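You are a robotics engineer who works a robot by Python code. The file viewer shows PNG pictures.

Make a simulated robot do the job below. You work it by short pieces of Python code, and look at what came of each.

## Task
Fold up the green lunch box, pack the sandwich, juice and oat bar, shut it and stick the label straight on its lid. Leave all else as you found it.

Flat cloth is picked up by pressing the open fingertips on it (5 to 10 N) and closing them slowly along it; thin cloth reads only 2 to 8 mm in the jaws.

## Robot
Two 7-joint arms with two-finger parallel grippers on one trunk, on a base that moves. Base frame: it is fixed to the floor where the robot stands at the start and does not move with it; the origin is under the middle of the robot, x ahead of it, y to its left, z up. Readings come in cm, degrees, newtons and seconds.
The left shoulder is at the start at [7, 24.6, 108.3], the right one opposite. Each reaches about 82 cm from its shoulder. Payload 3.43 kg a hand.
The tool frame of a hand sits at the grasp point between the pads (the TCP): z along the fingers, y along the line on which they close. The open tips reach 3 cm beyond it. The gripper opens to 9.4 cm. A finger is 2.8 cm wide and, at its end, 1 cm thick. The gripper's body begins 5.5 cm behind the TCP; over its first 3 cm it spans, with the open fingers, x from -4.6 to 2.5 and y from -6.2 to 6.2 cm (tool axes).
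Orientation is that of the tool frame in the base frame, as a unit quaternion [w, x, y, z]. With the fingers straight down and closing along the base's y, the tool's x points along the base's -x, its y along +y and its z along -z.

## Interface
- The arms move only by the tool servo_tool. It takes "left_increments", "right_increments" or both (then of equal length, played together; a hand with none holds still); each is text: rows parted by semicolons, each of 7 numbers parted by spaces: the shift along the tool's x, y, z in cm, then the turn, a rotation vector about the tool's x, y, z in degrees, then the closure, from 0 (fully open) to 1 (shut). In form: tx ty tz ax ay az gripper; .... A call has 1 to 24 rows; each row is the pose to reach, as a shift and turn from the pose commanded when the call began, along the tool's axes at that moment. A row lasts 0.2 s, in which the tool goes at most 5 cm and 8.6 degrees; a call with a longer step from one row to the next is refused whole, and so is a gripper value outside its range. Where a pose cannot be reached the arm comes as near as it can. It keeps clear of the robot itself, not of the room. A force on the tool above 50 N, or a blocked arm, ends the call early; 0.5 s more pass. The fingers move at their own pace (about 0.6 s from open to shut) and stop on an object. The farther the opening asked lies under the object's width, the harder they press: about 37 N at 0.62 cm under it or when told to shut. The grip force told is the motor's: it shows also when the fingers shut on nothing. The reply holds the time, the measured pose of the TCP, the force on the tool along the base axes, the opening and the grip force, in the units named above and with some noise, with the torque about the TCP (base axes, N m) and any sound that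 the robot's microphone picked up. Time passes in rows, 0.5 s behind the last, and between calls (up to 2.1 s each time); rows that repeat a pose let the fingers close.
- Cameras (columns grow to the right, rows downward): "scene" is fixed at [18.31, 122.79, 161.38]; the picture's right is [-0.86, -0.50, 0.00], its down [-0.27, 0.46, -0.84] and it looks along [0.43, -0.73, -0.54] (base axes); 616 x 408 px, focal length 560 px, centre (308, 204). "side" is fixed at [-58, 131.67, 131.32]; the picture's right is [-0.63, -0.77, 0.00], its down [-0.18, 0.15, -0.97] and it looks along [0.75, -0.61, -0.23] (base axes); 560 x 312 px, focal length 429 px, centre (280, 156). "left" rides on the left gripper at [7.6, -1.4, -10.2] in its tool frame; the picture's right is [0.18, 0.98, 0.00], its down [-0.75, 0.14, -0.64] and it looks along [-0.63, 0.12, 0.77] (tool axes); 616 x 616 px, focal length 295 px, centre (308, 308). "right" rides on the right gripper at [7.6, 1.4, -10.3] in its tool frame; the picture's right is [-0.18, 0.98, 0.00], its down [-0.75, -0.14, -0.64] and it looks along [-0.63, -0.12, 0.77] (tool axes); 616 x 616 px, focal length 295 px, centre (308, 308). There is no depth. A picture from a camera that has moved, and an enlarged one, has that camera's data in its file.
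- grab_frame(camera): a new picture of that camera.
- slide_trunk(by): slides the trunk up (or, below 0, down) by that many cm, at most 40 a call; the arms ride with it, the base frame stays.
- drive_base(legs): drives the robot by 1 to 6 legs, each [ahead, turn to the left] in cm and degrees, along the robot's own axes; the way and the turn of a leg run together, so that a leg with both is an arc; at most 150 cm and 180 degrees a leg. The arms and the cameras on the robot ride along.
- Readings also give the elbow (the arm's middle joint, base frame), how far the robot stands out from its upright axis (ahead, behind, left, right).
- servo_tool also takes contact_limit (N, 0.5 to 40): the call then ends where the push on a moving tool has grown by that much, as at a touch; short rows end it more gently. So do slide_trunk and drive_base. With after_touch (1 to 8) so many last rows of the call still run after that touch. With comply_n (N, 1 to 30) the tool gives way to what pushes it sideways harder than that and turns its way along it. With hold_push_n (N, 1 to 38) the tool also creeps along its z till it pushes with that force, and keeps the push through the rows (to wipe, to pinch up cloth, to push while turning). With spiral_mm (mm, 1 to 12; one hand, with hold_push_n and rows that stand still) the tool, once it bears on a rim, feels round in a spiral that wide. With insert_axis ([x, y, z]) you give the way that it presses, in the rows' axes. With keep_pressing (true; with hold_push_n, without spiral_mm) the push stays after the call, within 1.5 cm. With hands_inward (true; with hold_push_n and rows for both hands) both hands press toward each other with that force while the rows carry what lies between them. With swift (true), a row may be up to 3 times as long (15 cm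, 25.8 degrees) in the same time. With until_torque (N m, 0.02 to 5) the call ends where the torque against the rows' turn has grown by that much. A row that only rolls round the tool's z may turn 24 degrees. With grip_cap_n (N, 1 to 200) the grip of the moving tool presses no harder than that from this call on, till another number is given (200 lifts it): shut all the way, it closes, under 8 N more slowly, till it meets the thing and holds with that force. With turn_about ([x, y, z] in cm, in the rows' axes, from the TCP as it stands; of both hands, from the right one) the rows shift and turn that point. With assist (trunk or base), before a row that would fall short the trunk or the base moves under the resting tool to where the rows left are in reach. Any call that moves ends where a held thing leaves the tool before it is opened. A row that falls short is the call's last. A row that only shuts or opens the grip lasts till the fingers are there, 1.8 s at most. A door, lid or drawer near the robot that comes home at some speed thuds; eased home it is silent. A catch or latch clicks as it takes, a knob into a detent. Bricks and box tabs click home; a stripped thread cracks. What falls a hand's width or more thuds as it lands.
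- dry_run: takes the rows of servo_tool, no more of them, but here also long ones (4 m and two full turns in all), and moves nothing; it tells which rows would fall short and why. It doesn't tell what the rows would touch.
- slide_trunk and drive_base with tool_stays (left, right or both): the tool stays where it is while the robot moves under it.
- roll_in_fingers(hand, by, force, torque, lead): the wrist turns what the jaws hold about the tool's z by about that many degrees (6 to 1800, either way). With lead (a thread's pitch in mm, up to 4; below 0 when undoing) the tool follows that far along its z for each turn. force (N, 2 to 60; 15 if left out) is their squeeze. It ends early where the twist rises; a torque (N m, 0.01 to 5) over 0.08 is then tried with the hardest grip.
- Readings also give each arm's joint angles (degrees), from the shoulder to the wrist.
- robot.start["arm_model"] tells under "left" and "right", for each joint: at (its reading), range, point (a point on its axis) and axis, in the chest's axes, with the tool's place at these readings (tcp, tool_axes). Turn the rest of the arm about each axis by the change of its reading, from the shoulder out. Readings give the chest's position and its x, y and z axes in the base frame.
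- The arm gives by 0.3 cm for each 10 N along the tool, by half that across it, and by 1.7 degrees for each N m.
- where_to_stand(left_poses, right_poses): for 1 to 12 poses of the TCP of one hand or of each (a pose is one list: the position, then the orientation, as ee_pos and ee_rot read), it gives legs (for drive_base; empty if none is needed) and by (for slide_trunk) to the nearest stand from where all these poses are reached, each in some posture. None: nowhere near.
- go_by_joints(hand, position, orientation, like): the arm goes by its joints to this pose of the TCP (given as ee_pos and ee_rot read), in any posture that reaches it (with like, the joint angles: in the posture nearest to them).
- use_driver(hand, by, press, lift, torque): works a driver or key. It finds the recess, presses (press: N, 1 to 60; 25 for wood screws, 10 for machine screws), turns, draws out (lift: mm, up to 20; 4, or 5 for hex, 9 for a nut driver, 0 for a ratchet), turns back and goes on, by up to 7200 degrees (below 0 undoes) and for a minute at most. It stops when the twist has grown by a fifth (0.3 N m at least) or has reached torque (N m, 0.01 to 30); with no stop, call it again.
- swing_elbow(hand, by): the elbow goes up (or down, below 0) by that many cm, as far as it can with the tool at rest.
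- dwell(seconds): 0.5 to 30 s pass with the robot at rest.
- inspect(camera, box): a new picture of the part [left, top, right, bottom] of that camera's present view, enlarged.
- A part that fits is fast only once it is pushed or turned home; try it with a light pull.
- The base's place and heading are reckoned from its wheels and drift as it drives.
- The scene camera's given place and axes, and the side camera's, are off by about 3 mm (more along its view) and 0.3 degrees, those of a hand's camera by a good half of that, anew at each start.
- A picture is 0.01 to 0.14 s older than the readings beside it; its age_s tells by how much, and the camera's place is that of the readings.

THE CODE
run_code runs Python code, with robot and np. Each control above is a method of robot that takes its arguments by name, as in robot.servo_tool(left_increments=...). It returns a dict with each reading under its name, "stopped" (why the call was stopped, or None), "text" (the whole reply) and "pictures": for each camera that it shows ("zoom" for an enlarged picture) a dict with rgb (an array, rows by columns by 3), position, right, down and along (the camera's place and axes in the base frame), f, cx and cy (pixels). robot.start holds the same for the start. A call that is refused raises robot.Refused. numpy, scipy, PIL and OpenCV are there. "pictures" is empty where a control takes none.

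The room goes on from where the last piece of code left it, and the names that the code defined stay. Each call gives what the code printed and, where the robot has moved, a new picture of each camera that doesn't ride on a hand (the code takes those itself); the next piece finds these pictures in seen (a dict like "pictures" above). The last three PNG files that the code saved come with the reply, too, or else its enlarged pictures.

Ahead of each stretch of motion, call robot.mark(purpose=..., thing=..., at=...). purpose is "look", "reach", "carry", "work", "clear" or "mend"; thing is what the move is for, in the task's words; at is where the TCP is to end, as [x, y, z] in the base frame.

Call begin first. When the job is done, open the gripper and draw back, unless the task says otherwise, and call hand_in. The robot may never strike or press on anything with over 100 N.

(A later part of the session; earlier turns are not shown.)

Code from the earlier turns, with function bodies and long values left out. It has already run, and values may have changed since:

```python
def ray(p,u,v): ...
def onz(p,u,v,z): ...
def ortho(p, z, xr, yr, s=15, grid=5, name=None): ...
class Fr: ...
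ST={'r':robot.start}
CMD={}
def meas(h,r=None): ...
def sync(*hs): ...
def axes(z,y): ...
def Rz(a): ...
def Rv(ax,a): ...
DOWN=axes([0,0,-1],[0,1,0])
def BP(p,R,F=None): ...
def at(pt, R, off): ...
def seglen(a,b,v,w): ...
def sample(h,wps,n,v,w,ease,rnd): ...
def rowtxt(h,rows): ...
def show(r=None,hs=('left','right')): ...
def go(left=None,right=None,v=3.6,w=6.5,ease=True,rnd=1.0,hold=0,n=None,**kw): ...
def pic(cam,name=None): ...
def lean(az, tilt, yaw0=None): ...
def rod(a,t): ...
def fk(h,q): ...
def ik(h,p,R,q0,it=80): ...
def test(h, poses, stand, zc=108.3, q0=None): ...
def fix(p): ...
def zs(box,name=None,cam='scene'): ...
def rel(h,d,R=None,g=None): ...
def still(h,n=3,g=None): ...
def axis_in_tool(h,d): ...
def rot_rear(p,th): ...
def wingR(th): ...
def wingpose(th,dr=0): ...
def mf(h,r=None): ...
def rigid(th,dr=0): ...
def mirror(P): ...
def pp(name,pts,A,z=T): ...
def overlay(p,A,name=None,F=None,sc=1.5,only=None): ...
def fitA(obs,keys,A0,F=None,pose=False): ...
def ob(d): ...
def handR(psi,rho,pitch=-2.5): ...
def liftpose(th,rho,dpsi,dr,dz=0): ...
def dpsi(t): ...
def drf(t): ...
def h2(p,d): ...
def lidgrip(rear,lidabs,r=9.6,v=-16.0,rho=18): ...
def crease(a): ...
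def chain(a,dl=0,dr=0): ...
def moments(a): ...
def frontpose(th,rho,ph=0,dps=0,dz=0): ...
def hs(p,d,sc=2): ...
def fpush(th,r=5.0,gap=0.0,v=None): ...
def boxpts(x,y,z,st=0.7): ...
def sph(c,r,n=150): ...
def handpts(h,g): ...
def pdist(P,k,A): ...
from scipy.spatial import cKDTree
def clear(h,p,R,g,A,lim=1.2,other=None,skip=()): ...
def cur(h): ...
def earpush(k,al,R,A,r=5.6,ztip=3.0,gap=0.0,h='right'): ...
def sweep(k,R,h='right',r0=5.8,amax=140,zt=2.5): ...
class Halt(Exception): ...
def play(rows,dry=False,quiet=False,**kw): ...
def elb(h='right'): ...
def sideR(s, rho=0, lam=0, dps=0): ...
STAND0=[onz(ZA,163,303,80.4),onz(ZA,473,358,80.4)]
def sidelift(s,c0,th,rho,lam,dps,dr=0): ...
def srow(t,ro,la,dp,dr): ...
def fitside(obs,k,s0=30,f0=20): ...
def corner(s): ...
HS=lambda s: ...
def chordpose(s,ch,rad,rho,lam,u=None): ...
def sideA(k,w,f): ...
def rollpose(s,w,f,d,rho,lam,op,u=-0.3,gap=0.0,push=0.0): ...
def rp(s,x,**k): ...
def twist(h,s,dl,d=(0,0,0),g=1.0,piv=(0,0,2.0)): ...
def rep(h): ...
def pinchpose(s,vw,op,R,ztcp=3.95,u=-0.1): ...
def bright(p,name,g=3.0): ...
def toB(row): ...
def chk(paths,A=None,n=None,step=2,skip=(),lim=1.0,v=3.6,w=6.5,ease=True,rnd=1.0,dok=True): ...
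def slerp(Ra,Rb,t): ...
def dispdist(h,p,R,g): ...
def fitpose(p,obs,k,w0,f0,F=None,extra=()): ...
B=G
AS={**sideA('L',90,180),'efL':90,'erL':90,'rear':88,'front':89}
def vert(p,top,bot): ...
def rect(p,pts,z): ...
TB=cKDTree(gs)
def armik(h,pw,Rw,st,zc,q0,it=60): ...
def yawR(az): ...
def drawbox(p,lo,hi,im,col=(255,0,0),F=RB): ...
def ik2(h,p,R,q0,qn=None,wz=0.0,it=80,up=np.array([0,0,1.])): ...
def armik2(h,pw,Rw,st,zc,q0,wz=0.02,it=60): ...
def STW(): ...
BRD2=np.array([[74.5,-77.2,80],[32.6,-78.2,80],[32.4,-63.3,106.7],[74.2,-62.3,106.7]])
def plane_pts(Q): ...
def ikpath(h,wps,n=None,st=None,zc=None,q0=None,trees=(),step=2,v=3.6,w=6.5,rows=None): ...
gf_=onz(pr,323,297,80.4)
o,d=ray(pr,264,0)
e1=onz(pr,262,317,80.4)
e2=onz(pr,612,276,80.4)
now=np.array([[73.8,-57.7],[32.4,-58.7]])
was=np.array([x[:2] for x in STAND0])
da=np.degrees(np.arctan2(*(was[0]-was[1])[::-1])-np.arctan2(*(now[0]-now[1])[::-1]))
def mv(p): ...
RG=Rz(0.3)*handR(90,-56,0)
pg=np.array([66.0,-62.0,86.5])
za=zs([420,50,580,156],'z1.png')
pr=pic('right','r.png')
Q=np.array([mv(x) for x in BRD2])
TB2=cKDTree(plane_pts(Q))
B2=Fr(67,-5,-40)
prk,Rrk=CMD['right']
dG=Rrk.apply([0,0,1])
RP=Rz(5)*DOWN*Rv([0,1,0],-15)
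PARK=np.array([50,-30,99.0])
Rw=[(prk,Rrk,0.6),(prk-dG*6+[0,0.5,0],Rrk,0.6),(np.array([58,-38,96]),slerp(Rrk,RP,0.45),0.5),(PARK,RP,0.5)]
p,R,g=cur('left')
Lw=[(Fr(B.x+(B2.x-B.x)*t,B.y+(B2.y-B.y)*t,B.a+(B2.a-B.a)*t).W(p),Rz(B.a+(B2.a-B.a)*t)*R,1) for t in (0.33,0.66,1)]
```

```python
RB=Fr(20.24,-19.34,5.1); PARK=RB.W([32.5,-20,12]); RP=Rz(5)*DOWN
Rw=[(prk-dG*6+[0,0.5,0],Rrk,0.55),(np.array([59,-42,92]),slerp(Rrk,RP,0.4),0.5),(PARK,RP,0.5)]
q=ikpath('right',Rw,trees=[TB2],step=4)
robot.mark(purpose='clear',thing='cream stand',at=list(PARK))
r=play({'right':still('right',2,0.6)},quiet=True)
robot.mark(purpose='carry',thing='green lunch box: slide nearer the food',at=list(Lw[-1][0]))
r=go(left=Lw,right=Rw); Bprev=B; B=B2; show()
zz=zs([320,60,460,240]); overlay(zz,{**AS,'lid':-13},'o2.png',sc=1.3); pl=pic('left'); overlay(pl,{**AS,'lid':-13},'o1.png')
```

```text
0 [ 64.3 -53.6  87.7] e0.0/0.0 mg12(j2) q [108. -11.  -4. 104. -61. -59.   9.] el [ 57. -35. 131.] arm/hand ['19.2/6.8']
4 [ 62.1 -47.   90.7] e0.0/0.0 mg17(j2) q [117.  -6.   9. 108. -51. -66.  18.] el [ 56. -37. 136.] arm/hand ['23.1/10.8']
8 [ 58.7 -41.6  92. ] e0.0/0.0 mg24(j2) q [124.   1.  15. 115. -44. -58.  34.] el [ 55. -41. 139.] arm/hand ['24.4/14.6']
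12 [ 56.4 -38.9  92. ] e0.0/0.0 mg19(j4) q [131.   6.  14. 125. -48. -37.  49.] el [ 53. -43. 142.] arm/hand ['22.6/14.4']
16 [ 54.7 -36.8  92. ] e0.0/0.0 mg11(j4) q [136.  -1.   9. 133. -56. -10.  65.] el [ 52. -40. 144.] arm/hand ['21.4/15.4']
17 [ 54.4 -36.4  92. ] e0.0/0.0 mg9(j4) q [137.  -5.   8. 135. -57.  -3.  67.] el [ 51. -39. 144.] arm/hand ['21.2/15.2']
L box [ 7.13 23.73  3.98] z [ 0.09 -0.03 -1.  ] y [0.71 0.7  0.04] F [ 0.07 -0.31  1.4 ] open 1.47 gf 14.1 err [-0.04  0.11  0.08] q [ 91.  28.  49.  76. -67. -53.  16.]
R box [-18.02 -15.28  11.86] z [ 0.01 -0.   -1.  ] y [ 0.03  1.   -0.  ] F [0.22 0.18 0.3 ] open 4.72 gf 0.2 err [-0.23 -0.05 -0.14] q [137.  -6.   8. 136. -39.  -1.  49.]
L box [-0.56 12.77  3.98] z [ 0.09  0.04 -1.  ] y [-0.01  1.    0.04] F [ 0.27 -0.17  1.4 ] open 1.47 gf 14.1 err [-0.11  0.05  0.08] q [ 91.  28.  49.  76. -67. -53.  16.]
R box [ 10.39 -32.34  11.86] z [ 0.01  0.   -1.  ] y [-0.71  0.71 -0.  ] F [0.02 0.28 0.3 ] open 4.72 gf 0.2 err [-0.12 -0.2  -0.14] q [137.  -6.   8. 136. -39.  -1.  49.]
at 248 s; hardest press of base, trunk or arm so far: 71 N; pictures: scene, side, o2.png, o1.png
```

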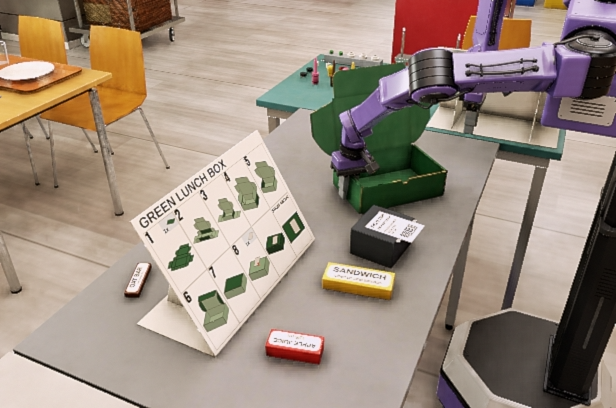

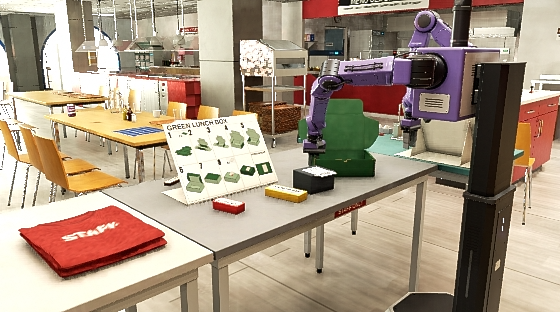

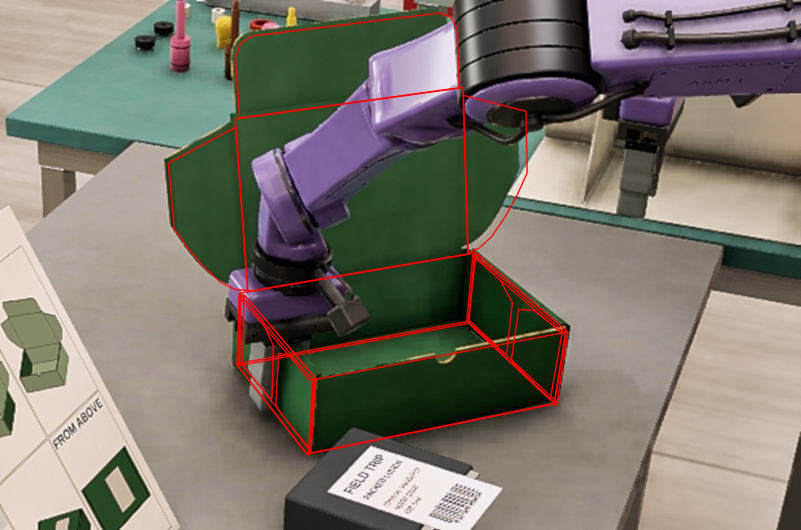

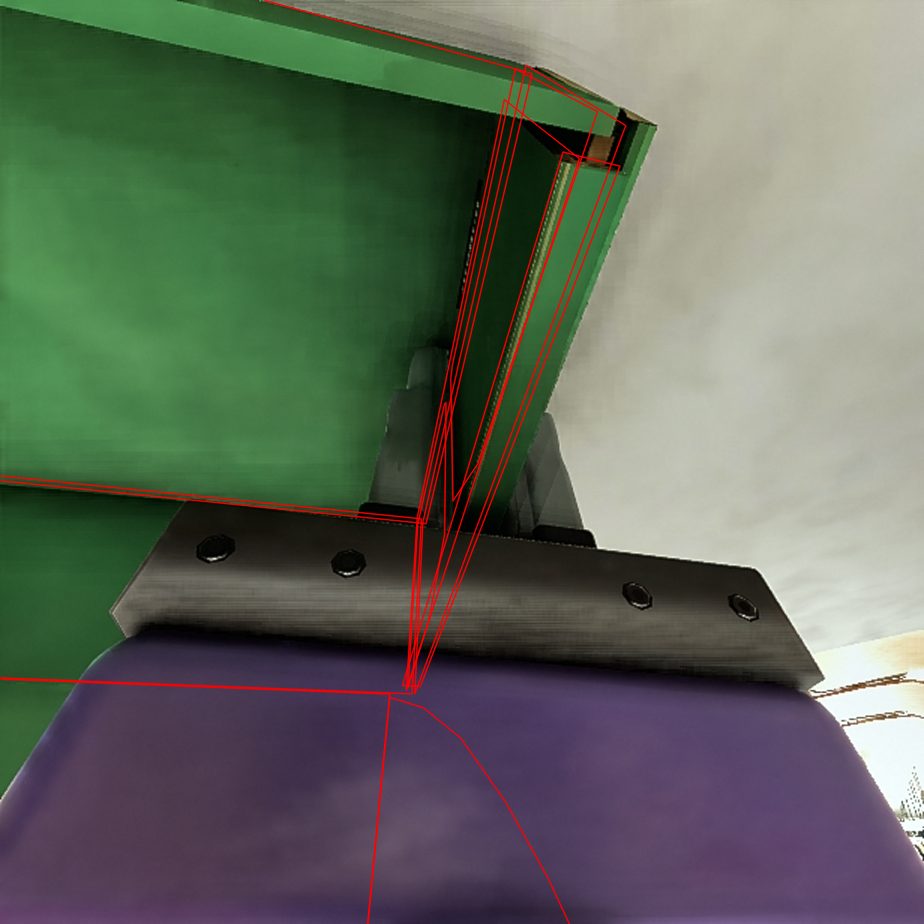

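```python
c_=B.W([0.15,0.2,0]); B=Fr(c_[0],c_[1],B.a); AS['lid']=-14
zt=zs([290,90,390,180],'z1.png',cam='side')
SW=np.array([56.3,35.8,83.55]); RSW=yawR(15.4)
JU=np.array([58.3,59.0,83.55])
p,R,g=cur('left')
Lw=[(*BP(p+[0,0,9],sideR(1,2,0,0)),0.55),(np.array([66,21,95.5]),slerp(Rz(B.a)*DOWN,RSW,0.5),0.25),(SW+[0,0,8.5],RSW,0.1)]
q=ikpath('left',Lw+[(SW,RSW,0.1)],trees=[TB],step=3)
st,zc=STW()
for z_ in (zc,zc-8,zc-14):
  for rho in (20,35,45):
    RJ=Rz(18.5)*DOWN*Rv([0,1,0],-rho)
    q_,e,a,W,mg,cl=armik2('left',JU,RJ,st,z_,q,wz=0); print(round(z_),rho,'e %.1f %.1f mg %.0f board %.1f'%(e,a,mg,cl),q_.round(),W[3].round())
  q_,e,a,W,mg,cl=armik2('left',JU,Rz(18.5)*Rv([1,0,0],12)*DOWN*Rv([0,1,0],-25),st,z_,q,wz=0); print(round(z_),'side lean','e %.1f %.1f mg %.0f board %.1f'%(e,a,mg,cl),q_.round(),W[3].round())
```

```text
0 [74.8  5.  86.3] e0.0/0.0 mg51(j2) q [ 93.  28.  49.  78. -64. -57.  15.] el [ 50.  20. 125.] arm/hand ['24.0/14.5']
3 [73.3  7.9 93.3] e0.0/0.0 mg58(j4) q [103.  36.  49.  86. -57. -66.  20.] el [ 48.  23. 129.] arm/hand ['24.1/13.8']
6 [67.3 18.7 95.1] e0.0/0.0 mg46(j4) q [114.  55.  40.  98. -60. -69.  31.] el [ 40.  30. 131.] arm/hand ['23.1/9.4']
9 [60.4 29.5 93.5] e0.0/0.0 mg43(j4) q [123.  76.  30. 101. -67. -73.  39.] el [ 31.  34. 128.] arm/hand ['26.8/14.8']
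12 [56.3 35.8 88.8] e0.0/0.0 mg49(j1) q [121.  83.  27.  95. -70. -67.  38.] el [ 28.  35. 126.] arm/hand ['27.7/14.9']
14 [56.3 35.8 83.6] e0.0/0.0 mg56(j4) q [109.  73.  26.  88. -67. -52.  32.] el [ 32.  34. 126.] arm/hand ['25.2/13.8']
125 20 e 0.0 0.0 mg 10 board 27.1 [ 58.  56.  59.  12.  -2. -57. -35.] [ 38.  30. 115.]
125 35 e 0.0 0.0 mg 37 board 29.7 [ 60.  71.  65.  39.   1. -31. -58.] [ 32.  33. 119.]
125 45 e 0.0 0.0 mg 41 board 30.8 [ 45.  74.  84.  43.  20. -26. -84.] [ 30.  33. 118.]
125 side lean e 0.0 0.0 mg 44 board 27.1 [ 76.  70.  47.  46. -39. -25. -22.] [ 34.  33. 121.]
117 20 e 0.0 0.0 mg 42 board 27.1 [ 97.  73.  36.  44. -24. -50. -22.] [ 33.  34. 116.]
117 35 e 0.0 0.0 mg 55 board 29.7 [110.  82.  26.  57. -20. -30. -40.] [ 28.  35. 117.]
117 45 e 0.0 0.0 mg 12 board 30.8 [158. 101.  -0.  61. -49. -29. -35.] [ 23.  34. 111.]
117 side lean e 0.0 0.0 mg 57 board 27.1 [113.  79.  24.  60. -60. -34.  -5.] [ 30.  35. 118.]
111 20 e 0.0 0.0 mg 49 board 27.1 [121.  78.  25.  52. -37. -58. -12.] [ 30.  34. 113.]
111 35 e 0.0 0.0 mg 35 board 29.7 [135.  95.  28.  64. -59. -47. -13.] [ 23.  35. 109.]
111 45 e 0.0 0.0 mg 33 board 30.8 [137. 104.  32.  68. -64. -38. -19.] [ 21.  34. 106.]
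111 side lean e 0.0 0.0 mg 35 board 27.1 [135.  89.  24.  67. -76. -52.   5.] [ 26.  35. 111.]
at 248 s; hardest press of base, trunk or arm so far: 71 N; pictures: z1.png
```

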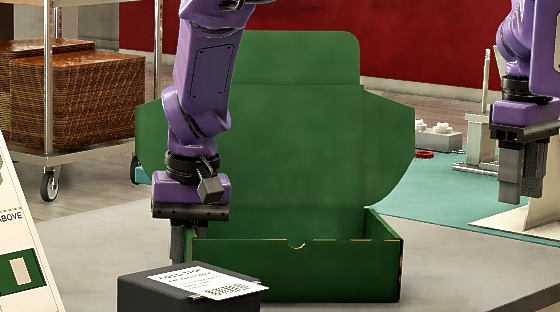

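```python
S2=(32,29,-40)
qb,e,a,W,mg,cl=armik2('left',B.W([0,0,14]),Rz(B.a)*DOWN,S2,125,np.array([120,0,20,100,-30,-40,60.]),wz=0); print('above box',qb.round(),e,mg,W[3].round())
def lin(a,b,n): return [(a[0]+(b[0]-a[0])*t,slerp(a[1],b[1],t),0.3) for t in np.linspace(0,1,n)]
top=(B.W([0,0,14]),Rz(B.a)*DOWN)
for RJ in (yawR(18.5),Rz(18.5)*Rv([1,0,0],12)*DOWN):
    rows=lin(top,(np.array([66,30,94.]),yawR(-10)),8)+lin((np.array([66,30,94.]),yawR(-10)),(JU+[0,0,8],RJ),8)+[(JU,RJ,0.3)]
    ikpath('left',None,st=S2,zc=125,q0=qb,trees=[TB],rows=rows,step=3)
```

```text
above box [112.  -7.  41.  80. -34. -57.  77.] 1.9640595272370815e-14 15.54607518003953 [ 70.  21. 133.]
0 [67.2 -4.9 94. ] e0.0/0.0 mg16(j2) q [111.  -7.  42.  80. -35. -58.  77.] el [ 71.  22. 133.] arm/hand ['30.8/27.5']
3 [66.7 10.  94. ] e0.0/0.0 mg25(j2) q [129.   2.  31. 117. -49. -34.  95.] el [ 71.  28. 141.] arm/hand ['26.9/14.8']
6 [66.2 25.  94. ] e0.0/0.0 mg0(j4) q [144.  -9.  12. 144. -69.   1. 109.] el [ 64.  27. 146.] arm/hand ['22.3/9.2']
9 [64.9 34.1 93.6] e12.6/13.9 mg0(j4) q [146. -19.   1. 144. -56.  23.  88.] el [ 61.  25. 146.] arm/hand ['19.5/10.1']
12 [61.6 46.6 92.6] e34.3/36.5 mg0(j1) q [170.  -8. -36. 144. -76.  14.  79.] el [ 57.  37. 153.] arm/hand ['22.2/12.3']
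15 [58.3 59.  91.6] e20.0/30.4 mg0(j1) q [ 170.   26. -108.  144. -143.   -9.   98.] el [ 66.  53. 150.] arm/hand ['27.3/13.3']
16 [58.3 59.  83.6] e18.4/38.3 mg0(j1) q [ 170.   57. -110.  144. -164.  -35.  162.] el [ 71.  62. 138.] arm/hand ['27.7/10.4']
0 [67.2 -4.9 94. ] e0.0/0.0 mg16(j2) q [111.  -7.  42.  80. -35. -58.  77.] el [ 71.  22. 133.] arm/hand ['30.8/27.5']
3 [66.7 10.  94. ] e0.0/0.0 mg25(j2) q [129.   2.  31. 117. -49. -34.  95.] el [ 71.  28. 141.] arm/hand ['26.9/14.8']
6 [66.2 25.  94. ] e0.0/0.0 mg0(j4) q [144.  -9.  12. 144. -69.   1. 109.] el [ 64.  27. 146.] arm/hand ['22.3/9.2']
9 [64.9 34.1 93.6] e11.7/12.9 mg0(j4) q [146. -18.   1. 144. -57.  20.  91.] el [ 61.  25. 146.] arm/hand ['19.7/10.2']
12 [61.6 46.6 92.6] e33.3/36.6 mg0(j4) q [167.  -9. -20. 144. -60.  12.  80.] el [ 58.  35. 152.] arm/hand ['21.0/12.1']
15 [58.3 59.  91.6] e10.5/12.2 mg0(j4) q [117.  31. -53. 144. -49.  48.  22.] el [ 81.  42. 134.] arm/hand ['17.7/13.0']
16 [58.3 59.  83.6] e0.0/0.0 mg3(j4) q [ 99.  44. -32. 141. -34.  51.  12.] el [ 82.  47. 126.] arm/hand ['14.3/10.6']
at 248 s; hardest press of base, trunk or arm so far: 71 N; pictures: none, as the robot has not moved
```

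```python
p,R,g=cur('left')
robot.mark(purpose='reach',thing='sandwich',at=list(SW))
r=play({'left':[(*BP(p+[0,-0.1,0.0],sideR(1,4.5,-1.5,0)),0.6),(*BP(p+[0,-0.2,0.3],sideR(1,4,-0.5,0)),0.6)]},grip_cap_n=14,quiet=True)
Lw=[(*BP(p+[0,-0.2,9],sideR(1,2,0,0)),0.55),(np.array([66,21,96]),slerp(Rz(B.a)*DOWN,RSW,0.5),0.25),(SW+[0,0,8.5],RSW,0.1)]
r=go(left=Lw); print(meas('left')[0]-CMD['left'][0])
pl=pic('left','l.png'); ortho(pl,83.0,(44,68),(26,46),s=25,grid=2,name='o1.png')
zz=zs([320,60,460,240]); overlay(zz,AS,'o2.png',sc=1.3)
```

```text
L box [-34.93  23.93  12.25] z [ 0.01  0.01 -1.  ] y [-0.82  0.57  0.  ] F [-0.31 -0.26  0.1 ] open 8.47 gf 0.1 err [-0.36 -0.25  0.2 ] q [127.  91.  31.  99. -72. -80.  42.]
[-0.43  0.04  0.2 ]
at 253 s; hardest press of base, trunk or arm so far: 71 N; pictures: scene, side, l.png, o1.png, o2.png
```

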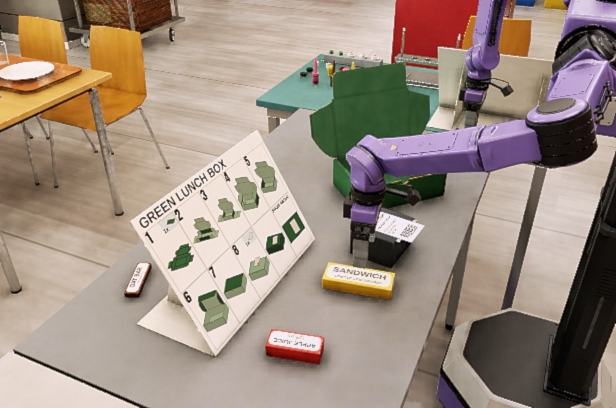

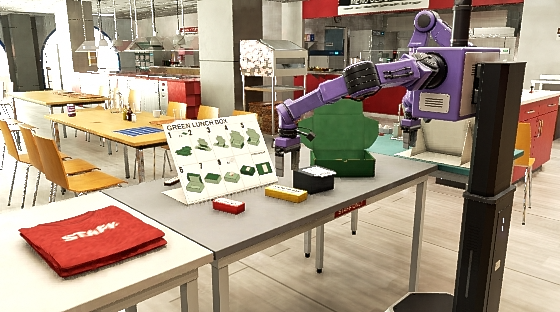

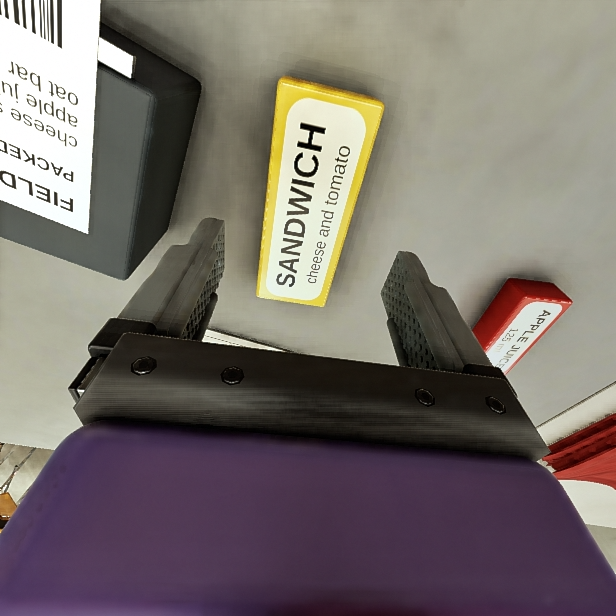

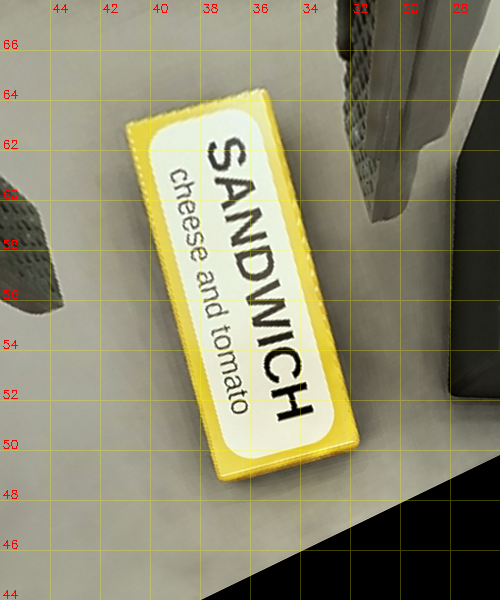

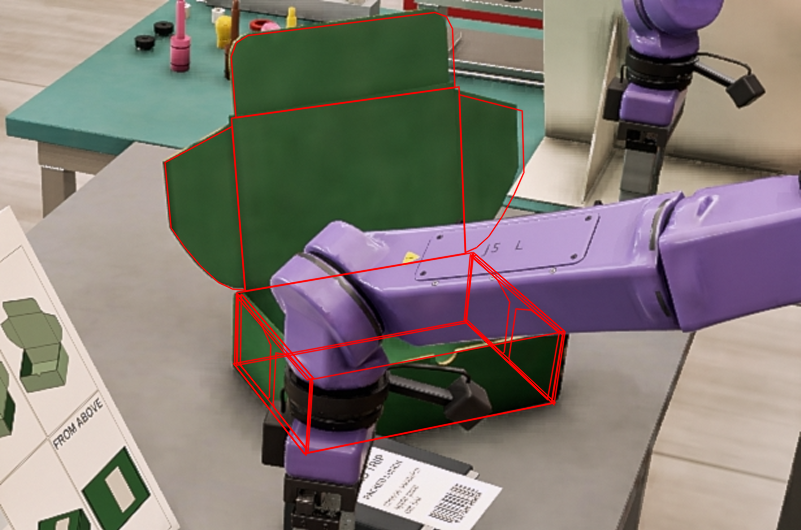

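```python
sync('left'); SW=np.array([56.65,36.25,83.55]); RSW=yawR(14.6)
r=go(left=[(SW+[0,0,3.5],RSW,0.12),(SW,RSW,0.17)],n=4,quiet=True)
r=play({'left':still('left',1,1.0)},grip_cap_n=14); rep('left'); print(meas('left')[0])
```

```text
L box [-34.65  24.82   3.71] z [-0. -0. -1.] y [-0.82  0.57  0.  ] F [-0.19 -1.33  0.  ] open 5.94 gf 11.2 err [-0.06  0.07  0.16] q [110.  73.  25.  87. -65. -53.  30.]
  >> left_mean force: [-0.28, -0.24, 0.16]
  >> right_mean force: [-0.01, -0.24, 0.01]
open 5.94 gf 11.2 M [-0.01, 0.03, 0.04] F [-0.06 -0.36  0.16] lean -0.2 []
[56.65 36.34 83.71]
at 257 s; hardest press of base, trunk or arm so far: 71 N; pictures: scene, side
```

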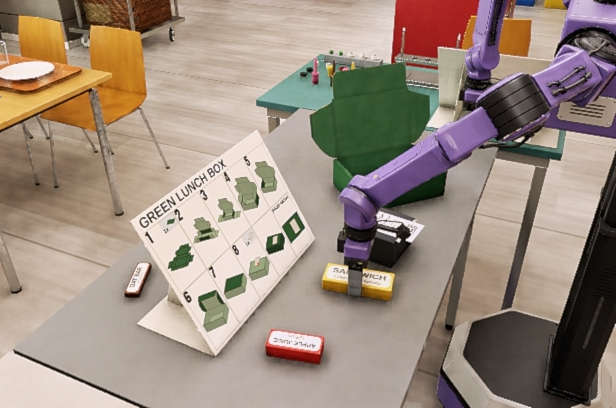

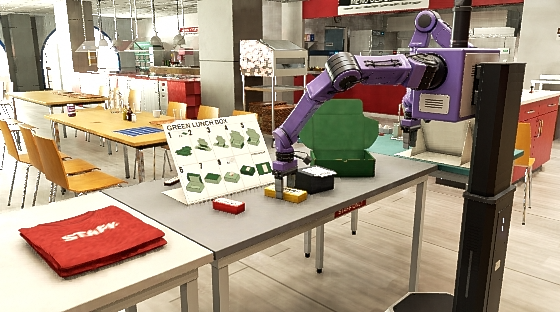

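```python
RBX=Rz(B.a)*DOWN
Lw=[(SW+[0,0,7.5],RSW,1),(SW+[1.5,-5,11],slerp(RSW,RBX,0.12),1),(B.W([-2.5,11,14]),slerp(RSW,RBX,0.9),1),(B.W([-0.2,5.9,12.6]),RBX,1)]
robot.mark(purpose='carry',thing='sandwich into the lunch box',at=list(B.W([0.2,5.9,3.95])))
r=go(left=Lw); print(meas('left')[0]-CMD['left'][0], mf('left'))
pl=pic('left','l.png'); overlay(pl,AS,'o1.png')
```

```text
L box [-0.19  6.06 12.55] z [-0. -0. -1.] y [-0.  1. -0.] F [-0.16  0.65 -1.8 ] open 5.94 gf 10.6 err [ 0.01  0.16 -0.05] q [102.  27.  50.  90. -59. -67.  28.]
[ 0.11  0.11 -0.05] [-0.16  0.65 -1.8 ]
at 260 s; hardest press of base, trunk or arm so far: 71 N; pictures: scene, side, l.png, o1.png
```

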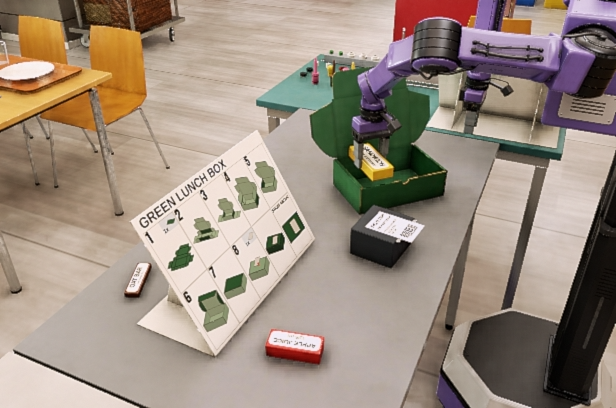

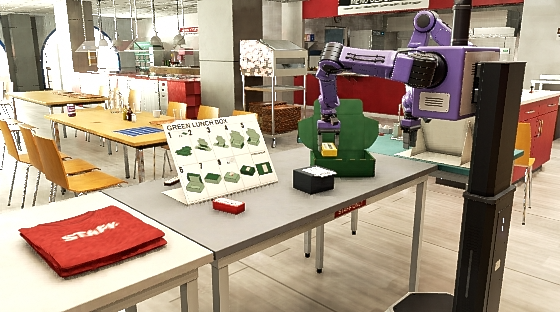

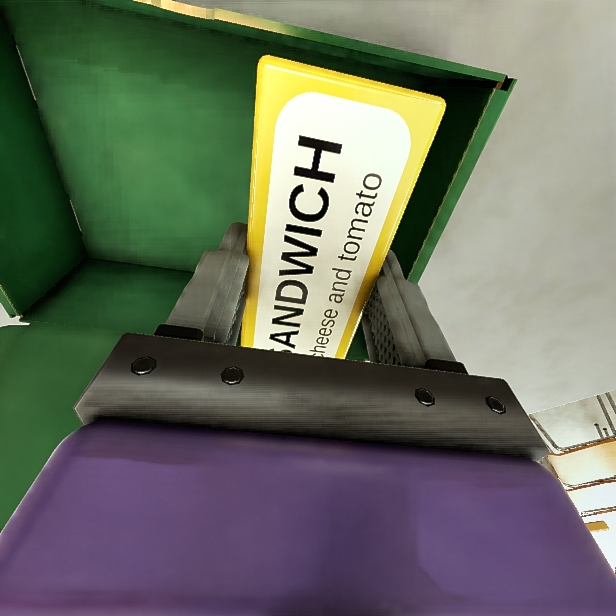

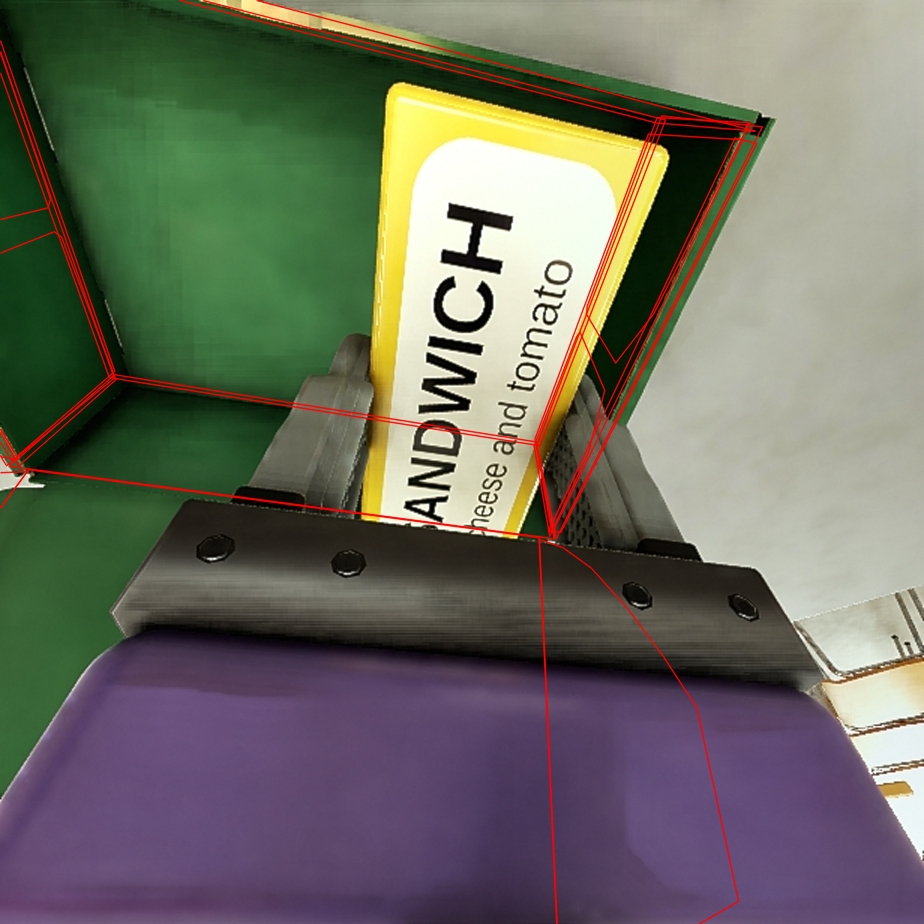

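```python
for n,uv,z in [('sw near R',(262,57),11.5),('sw near L',(445,97),11.5),('fw inner L',(503,84),7.9),('fw inner',(300,39),7.9),('fw inner R',(150,3),7.9),('wall corner',(517,80),8.0),('rear crease R',(86,259),0.3),('rear crease',(190,272),0.3),('rear top R',(18,316),8.0),('bead rf',(17,45),0.35),('bead rr',(80,232),0.35)]: print(n,B.B(onz(pl,*uv,80+z)))
```

```text
sw near R [-7.51  3.36 11.5 ]
sw near L [-7.64  9.03 11.5 ]
fw inner L [-8.47 12.48  7.9 ]
fw inner [-8.24  4.26  7.9 ]
fw inner R [-8.17 -1.09  7.9 ]
wall corner [-8.69 12.89  8.  ]
rear crease R [  8.99 -11.88   0.3 ]
rear crease [ 8.63 -3.04  0.3 ]
rear top R [  8.84 -11.91   8.  ]
bead rf [ -5.25 -11.74   0.35]
bead rr [  6.34 -11.61   0.35]
at 260 s; hardest press of base, trunk or arm so far: 71 N; pictures: none, as the robot has not moved
```

```python
c_=B.W([0.15,0.1,0]); B=Fr(c_[0],c_[1],B.a+1.3); RBX=Rz(B.a)*DOWN
p,R,g=cur('left'); print(p)
tg=np.array([0.0,5.75,3.9])
r=go(left=[(B.W([0.0,5.75,10.5]),RBX,1),(B.W([0.0,5.75,4.7]),RBX,1)],n=5,quiet=True); print(mf('left'))
r=go(left=[(B.W(tg),RBX,1)],n=2,ease=False,contact_limit=4); rep('left')
```

```text
[-0.22  5.81 12.6 ]
[ 0.23 -0.45 -2.3 ]
L box [-0.02  6.13  3.98] z [-0.01 -0.   -1.  ] y [ 0.  1. -0.] F [-0.66 -0.14 -1.1 ] open 5.94 gf 10.9 err [0. 0. 0.] q [ 92.  22.  48.  80. -63. -58.  25.]
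STOPPED stopped in row 2 (left hand): the force on the tool changed by as much as was asked; the commanded pose now lies on the row's line, as far along as the tool got
open 5.94 gf 10.9 M [0.02, 0.0, -0.01] F [-0.66 -0.14 -1.1 ] lean -0.2 []
at 263 s; hardest press of base, trunk or arm so far: 71 N; pictures: scene, side
```

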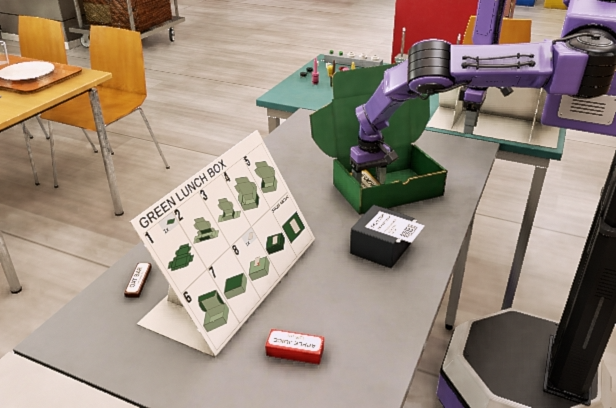

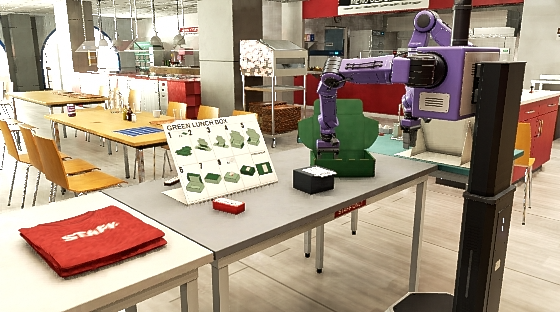

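```python
RJ=Rz(18.5)*DOWN*Rv([0,1,0],-27); dj=np.array([np.cos(np.radians(18.5)),np.sin(np.radians(18.5)),0])
JU=np.array([58.5,59.3,83.7])-0.8*dj
p,R,g=cur('left')
Lw=[(B.W([-0.3,6.2,12.8]),RBX,0.25),(np.array([62,22,96]),slerp(RBX,RJ,0.45),0.25),(JU+[-2,-5,9],slerp(RBX,RJ,0.97),0.25),(JU+[-1.8,-0.6,6],RJ,0.25)]
r=go(left=Lw+[(JU,RJ,0.25)],dry=True)
q=ikpath('left',Lw+[(JU,RJ,0.25)],trees=[TB],step=3)
print(clear('left',np.array([1.5,-2,4.0]),DOWN*Rv([0,1,0],-27),0.45,AS,lim=2))
```

```text
DRY 22 every row is in reach
0 [71.2 -0.1 86.2] e0.0/0.0 mg46(j2) q [ 95.  23.  48.  82. -62. -60.  25.] el [ 52.  18. 126.] arm/hand ['29.2/20.1']
3 [70.2  2.2 92.8] e0.0/0.0 mg50(j4) q [105.  31.  47.  94. -61. -63.  30.] el [ 49.  21. 131.] arm/hand ['30.2/19.8']
6 [66.1 12.  94.5] e0.0/0.0 mg35(j4) q [116.  51.  37. 109. -73. -59.  37.] el [ 42.  29. 132.] arm/hand ['28.1/13.4']
9 [61.8 23.5 95.7] e0.0/0.0 mg29(j4) q [131.  80.  27. 115. -84. -65.  37.] el [ 29.  35. 128.] arm/hand ['30.6/13.8']
12 [59.3 36.1 94.6] e0.0/0.0 mg35(j1) q [135. 104.  30. 105. -89. -70.  24.] el [ 21.  34. 120.] arm/hand ['32.7/15.4']
15 [57.  47.9 93.3] e0.0/0.0 mg33(j1) q [137. 108.  32.  87. -84. -63.  10.] el [ 19.  33. 119.] arm/hand ['34.4/15.7']
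18 [56.  56.9 90.3] e0.0/0.0 mg5(j1) q [165. 100.  -5.  62. -65. -49. -10.] el [ 24.  34. 120.] arm/hand ['33.8/14.2']
21 [57.7 59.  83.7] e12.2/13.0 mg0(j1) q [170. 116.   1.  48. -82. -60. -15.] el [ 23.  32. 112.] arm/hand ['34.3/9.9']
fing-base 0.4, fing-table 0.7, cam-front 0.9
at 263 s; hardest press of base, trunk or arm so far: 71 N; pictures: scene, side
```

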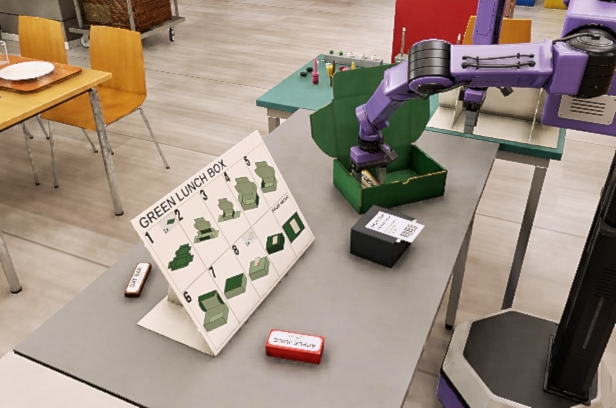

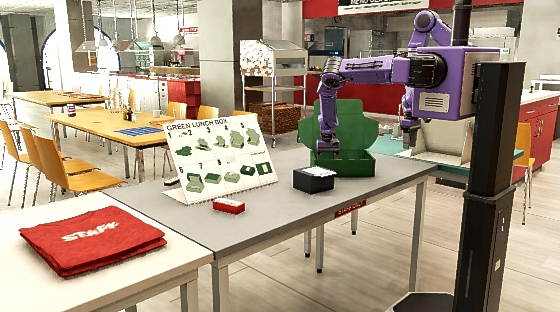

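```python
RJ=Rz(18.5)*DOWN*Rv([0,1,0],-24)
Lw=[(B.W([-0.1,6.15,12.8]),RBX,0.25),(np.array([62,22,96]),slerp(RBX,RJ,0.45),0.25),(JU+[-2,-5,9],slerp(RBX,RJ,0.97),0.25),(JU+[-1.6,-0.55,6],RJ,0.25)]
r=go(left=Lw+[(JU,RJ,0.25)],dry=True)
assert 'every row is in reach' in r['text']
robot.mark(purpose='clear',thing='sandwich',at=list(Lw[0][0]))
r=play({'left':still('left',1,0.25)},quiet=True)
robot.mark(purpose='reach',thing='juice',at=list(JU))
r=go(left=Lw); print(meas('left')[0]-CMD['left'][0], ST['r']['chest position'])
pl=pic('left','l.png'); ortho(pl,83.0,(48,68),(50,68),s=25,grid=2,name='o1.png')
zz=zs([320,110,460,220],'z1.png')
```

```text
DRY 22 every row is in reach
L box [-48.7   42.04   9.92] z [ 0.22  0.34 -0.91] y [-0.84  0.54  0.  ] F [-0.45  0.41 -1.3 ] open 7.01 gf 0.0 err [-0.22 -0.44  0.22] q [118.  73.   3.  56.  -8. -36. -37.]
[-0.44 -0.21  0.22] [20.25, -19.19, 125.63]
at 269 s; hardest press of base, trunk or arm so far: 71 N; pictures: scene, side, l.png, o1.png, z1.png
```

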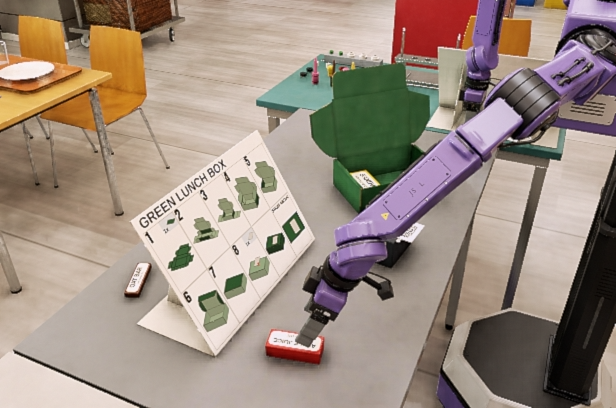

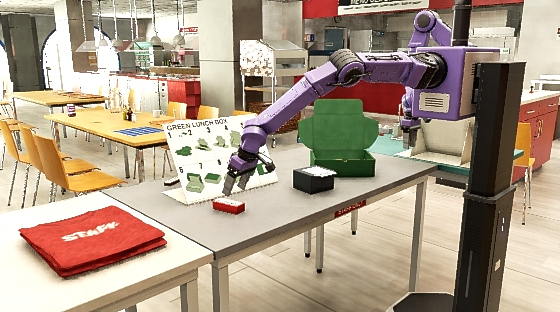

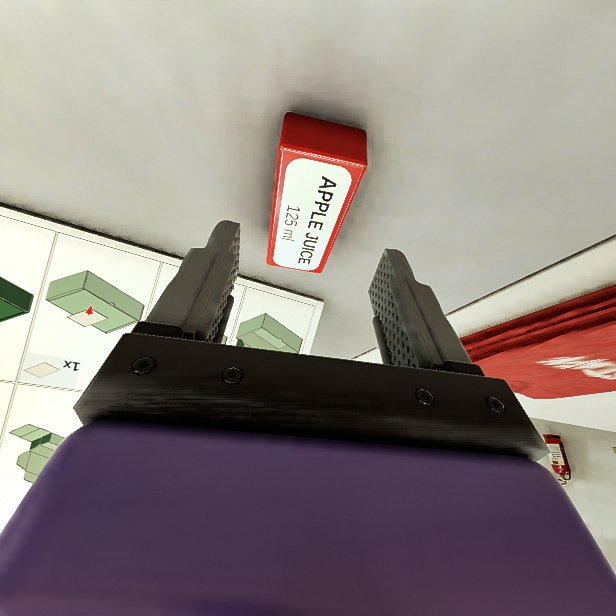

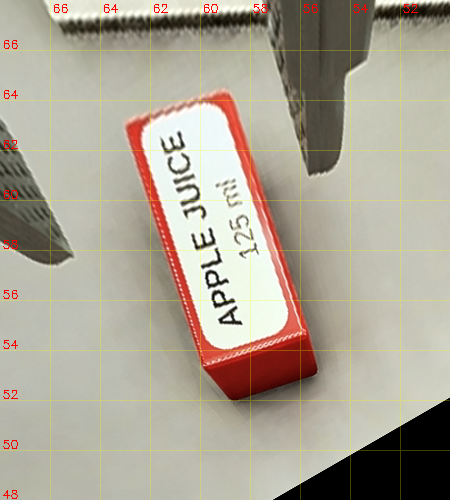

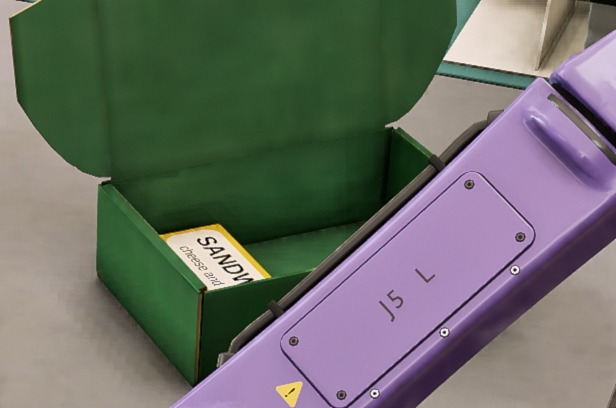

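```python
err=meas('left')[0]-CMD['left'][0]
JU=np.array([58.9,59.4,83.7])-0.9*dj
r=go(left=[(JU-err,RJ,0.33)],n=4,quiet=True)
r=play({'left':still('left',1,1.0)},grip_cap_n=14); rep('left'); pj=meas('left')[0]; print(pj)
assert 3.8<r['left_opening']<4.9
RJB=Rz(B.a)*DOWN*Rv([0,1,0],-24)
Lw=[(JU+[0,-0.5,6],RJ,1),(np.array([58,40,95]),slerp(RJ,RJB,0.25),1),(np.array([62,15,96]),slerp(RJ,RJB,0.75),1),(B.W([0.3,-1.0,14.5]),RJB,1),(B.W([0.9,-2.1,12.0]),RJB,1)]
robot.mark(purpose='carry',thing='juice into the lunch box',at=list(B.W([1.2,-2.0,4.0])))
r=go(left=Lw); print(meas('left')[0]-CMD['left'][0], mf('left'))
pl=pic('left','l.png'); overlay(pl,AS,'o1.png')
```

```text
L box [-47.55  44.09   3.7 ] z [ 0.22  0.34 -0.91] y [-0.84  0.54 -0.  ] F [-0.12 -0.48 -0.6 ] open 5.02 gf 11.3 err [-0.39 -0.49  0.22] q [ 72.  62.  32.  30.  17. -43. -46.]
  >> left_mean force: [-0.13, 0.02, -0.12]
  >> right_mean force: [0.05, 0.1, -0.08]
open 5.02 gf 11.3 M [0.01, 0.02, 0.0] F [-0.11 -0.07 -0.12] lean 20.1 []
[57.88 59.18 83.7 ]
Traceback (most recent call last):
  File "code156", line 5, in <module>
    assert 3.8<r['left_opening']<4.9
           ^^^^^^^^^^^^^^^^^^^^^^^^^
AssertionError
at 273 s; hardest press of base, trunk or arm so far: 71 N; pictures: scene, side
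```

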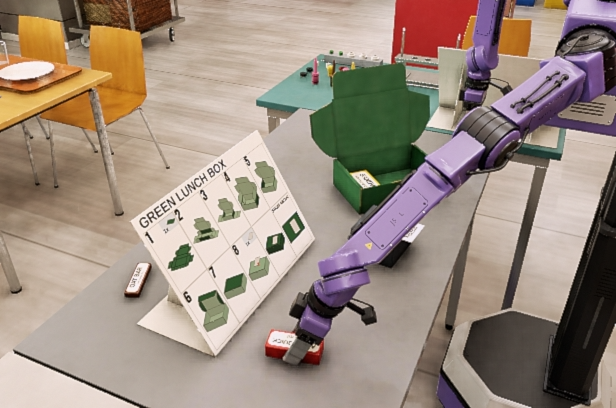

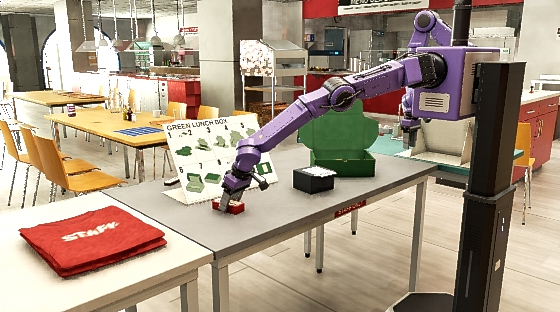

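```python
pl=pic('left','l.png'); zz=zs([250,290,350,375],'z1.png')
```

```text
at 273 s; hardest press of base, trunk or arm so far: 71 N; pictures: l.png, z1.png
```

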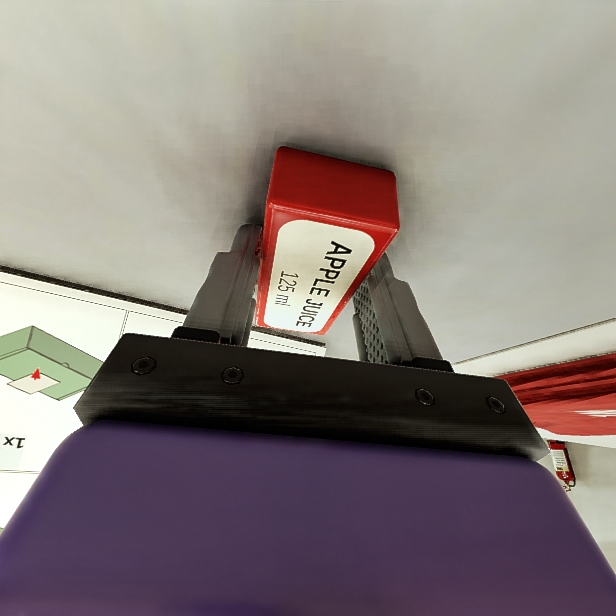

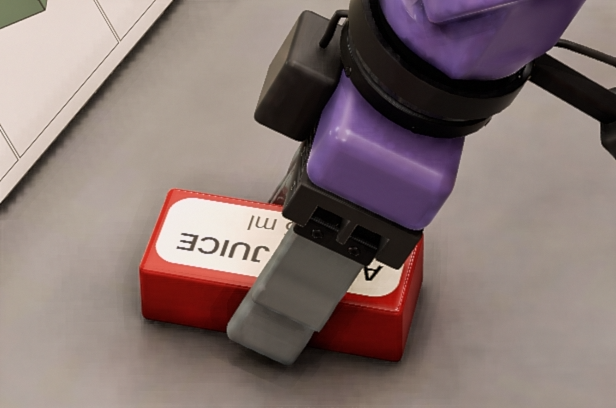

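```python
RJB=Rz(B.a)*DOWN*Rv([0,1,0],-24)
Lw=[(CMD['left'][0]+[0,-0.5,6],RJ,1),(np.array([58,40,95]),slerp(RJ,RJB,0.25),1),(np.array([62,15,96]),slerp(RJ,RJB,0.75),1),(B.W([0.3,-1.0,14.8]),RJB,1),(B.W([0.9,-2.0,12.5]),RJB,1)]
robot.mark(purpose='carry',thing='juice into the lunch box',at=list(B.W([1.2,-1.7,4.0])))
r=go(left=Lw); print(meas('left')[0]-CMD['left'][0], mf('left'))
pl=pic('left','l.png'); overlay(pl,AS,'o1.png')
```

```text
L box [ 0.89 -2.17 12.61] z [ 0.4   0.01 -0.91] y [-0.01  1.    0.  ] F [-0.39 -0.31 -1.7 ] open 5.02 gf 11.0 err [-0.01 -0.17  0.11] q [127.  -4.  17. 112. -11.   6. -24.]
[-0.11 -0.12  0.11] [-0.39 -0.31 -1.7 ]
at 278 s; hardest press of base, trunk or arm so far: 71 N; pictures: scene, side, l.png, o1.png
```

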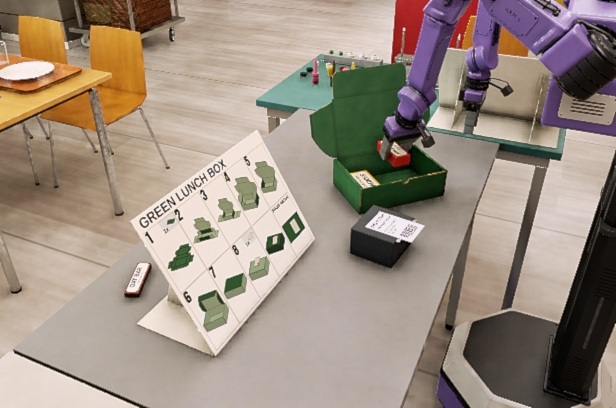

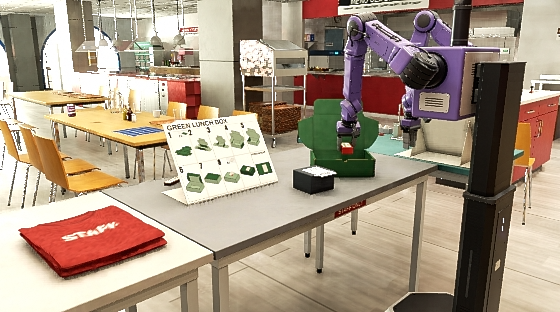

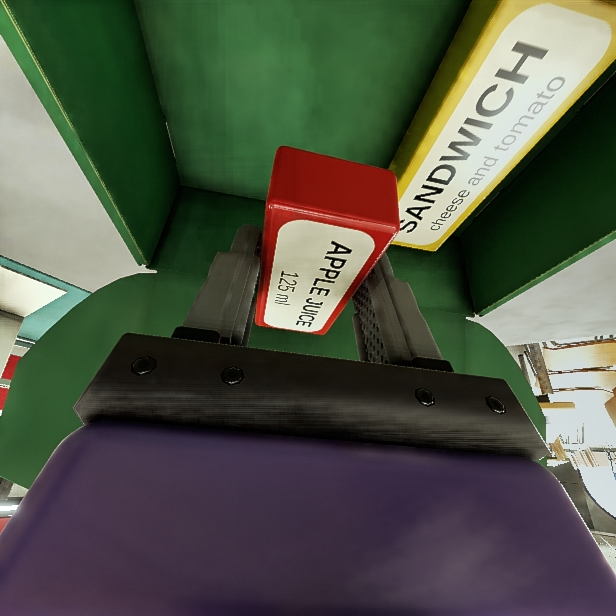

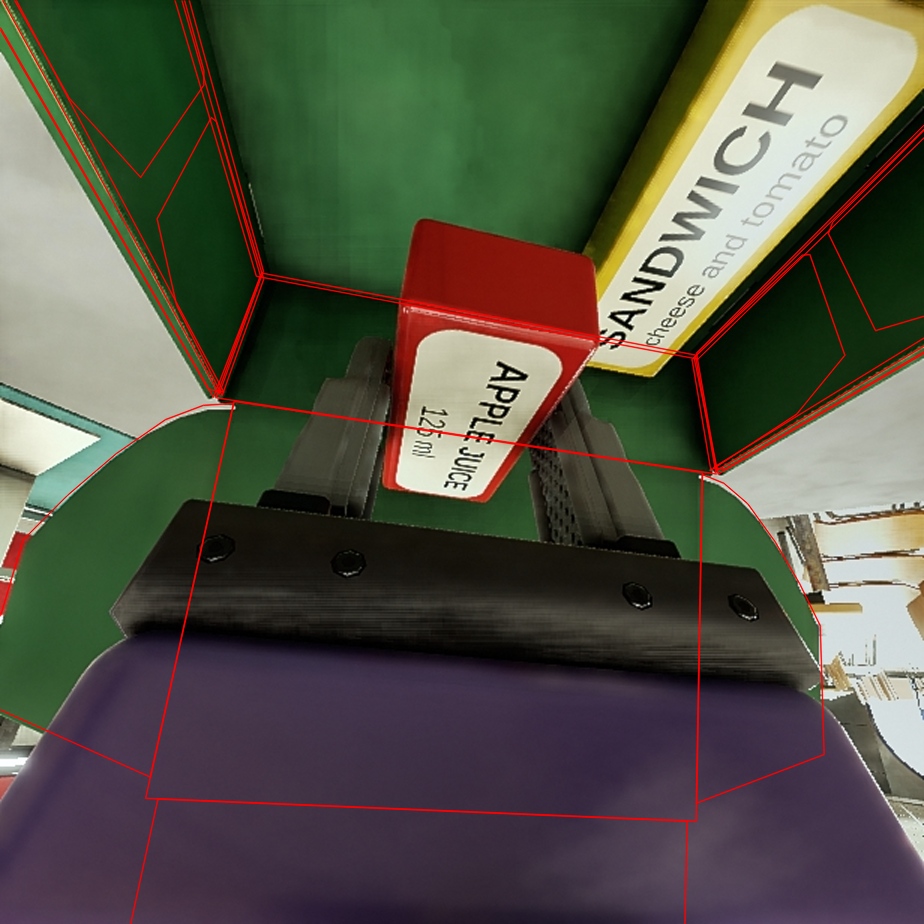

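```python
print('sandwich right edge',B.B(onz(pl,470,0,80.3)),B.B(onz(pl,392,162,80.3)))
r=go(left=[(B.W([1.2,-1.6,4.6]),RJB,1)],n=5,quiet=True); print(mf('left'),B.B(meas('left')[0]))
r=go(left=[(B.W([1.2,-1.6,3.75]),RJB,1)],n=2,ease=False,contact_limit=4); rep('left')
pl=pic('left','l.png')
```

```text
sandwich right edge [-5.61  3.09  0.3 ] [2.62 3.19 0.3 ]
[-0.95 -0.25 -1.4 ] [ 1.39 -1.68  4.55]
L box [ 1.25 -1.84  4.04] z [ 0.4   0.01 -0.91] y [-0.01  1.    0.  ] F [ 0.23  0.19 -1.2 ] open 5.02 gf 10.9 err [0. 0. 0.] q [111.  -6.  14. 101. -14.  12. -26.]
STOPPED stopped in row 2 (left hand): the force on the tool changed by as much as was asked; the commanded pose now lies on the row's line, as far along as the tool got
open 5.02 gf 10.9 M [-0.03, -0.01, 0.0] F [ 0.23  0.19 -1.2 ] lean 0.4 []
at 281 s; hardest press of base, trunk or arm so far: 71 N; pictures: scene, side, l.png
```

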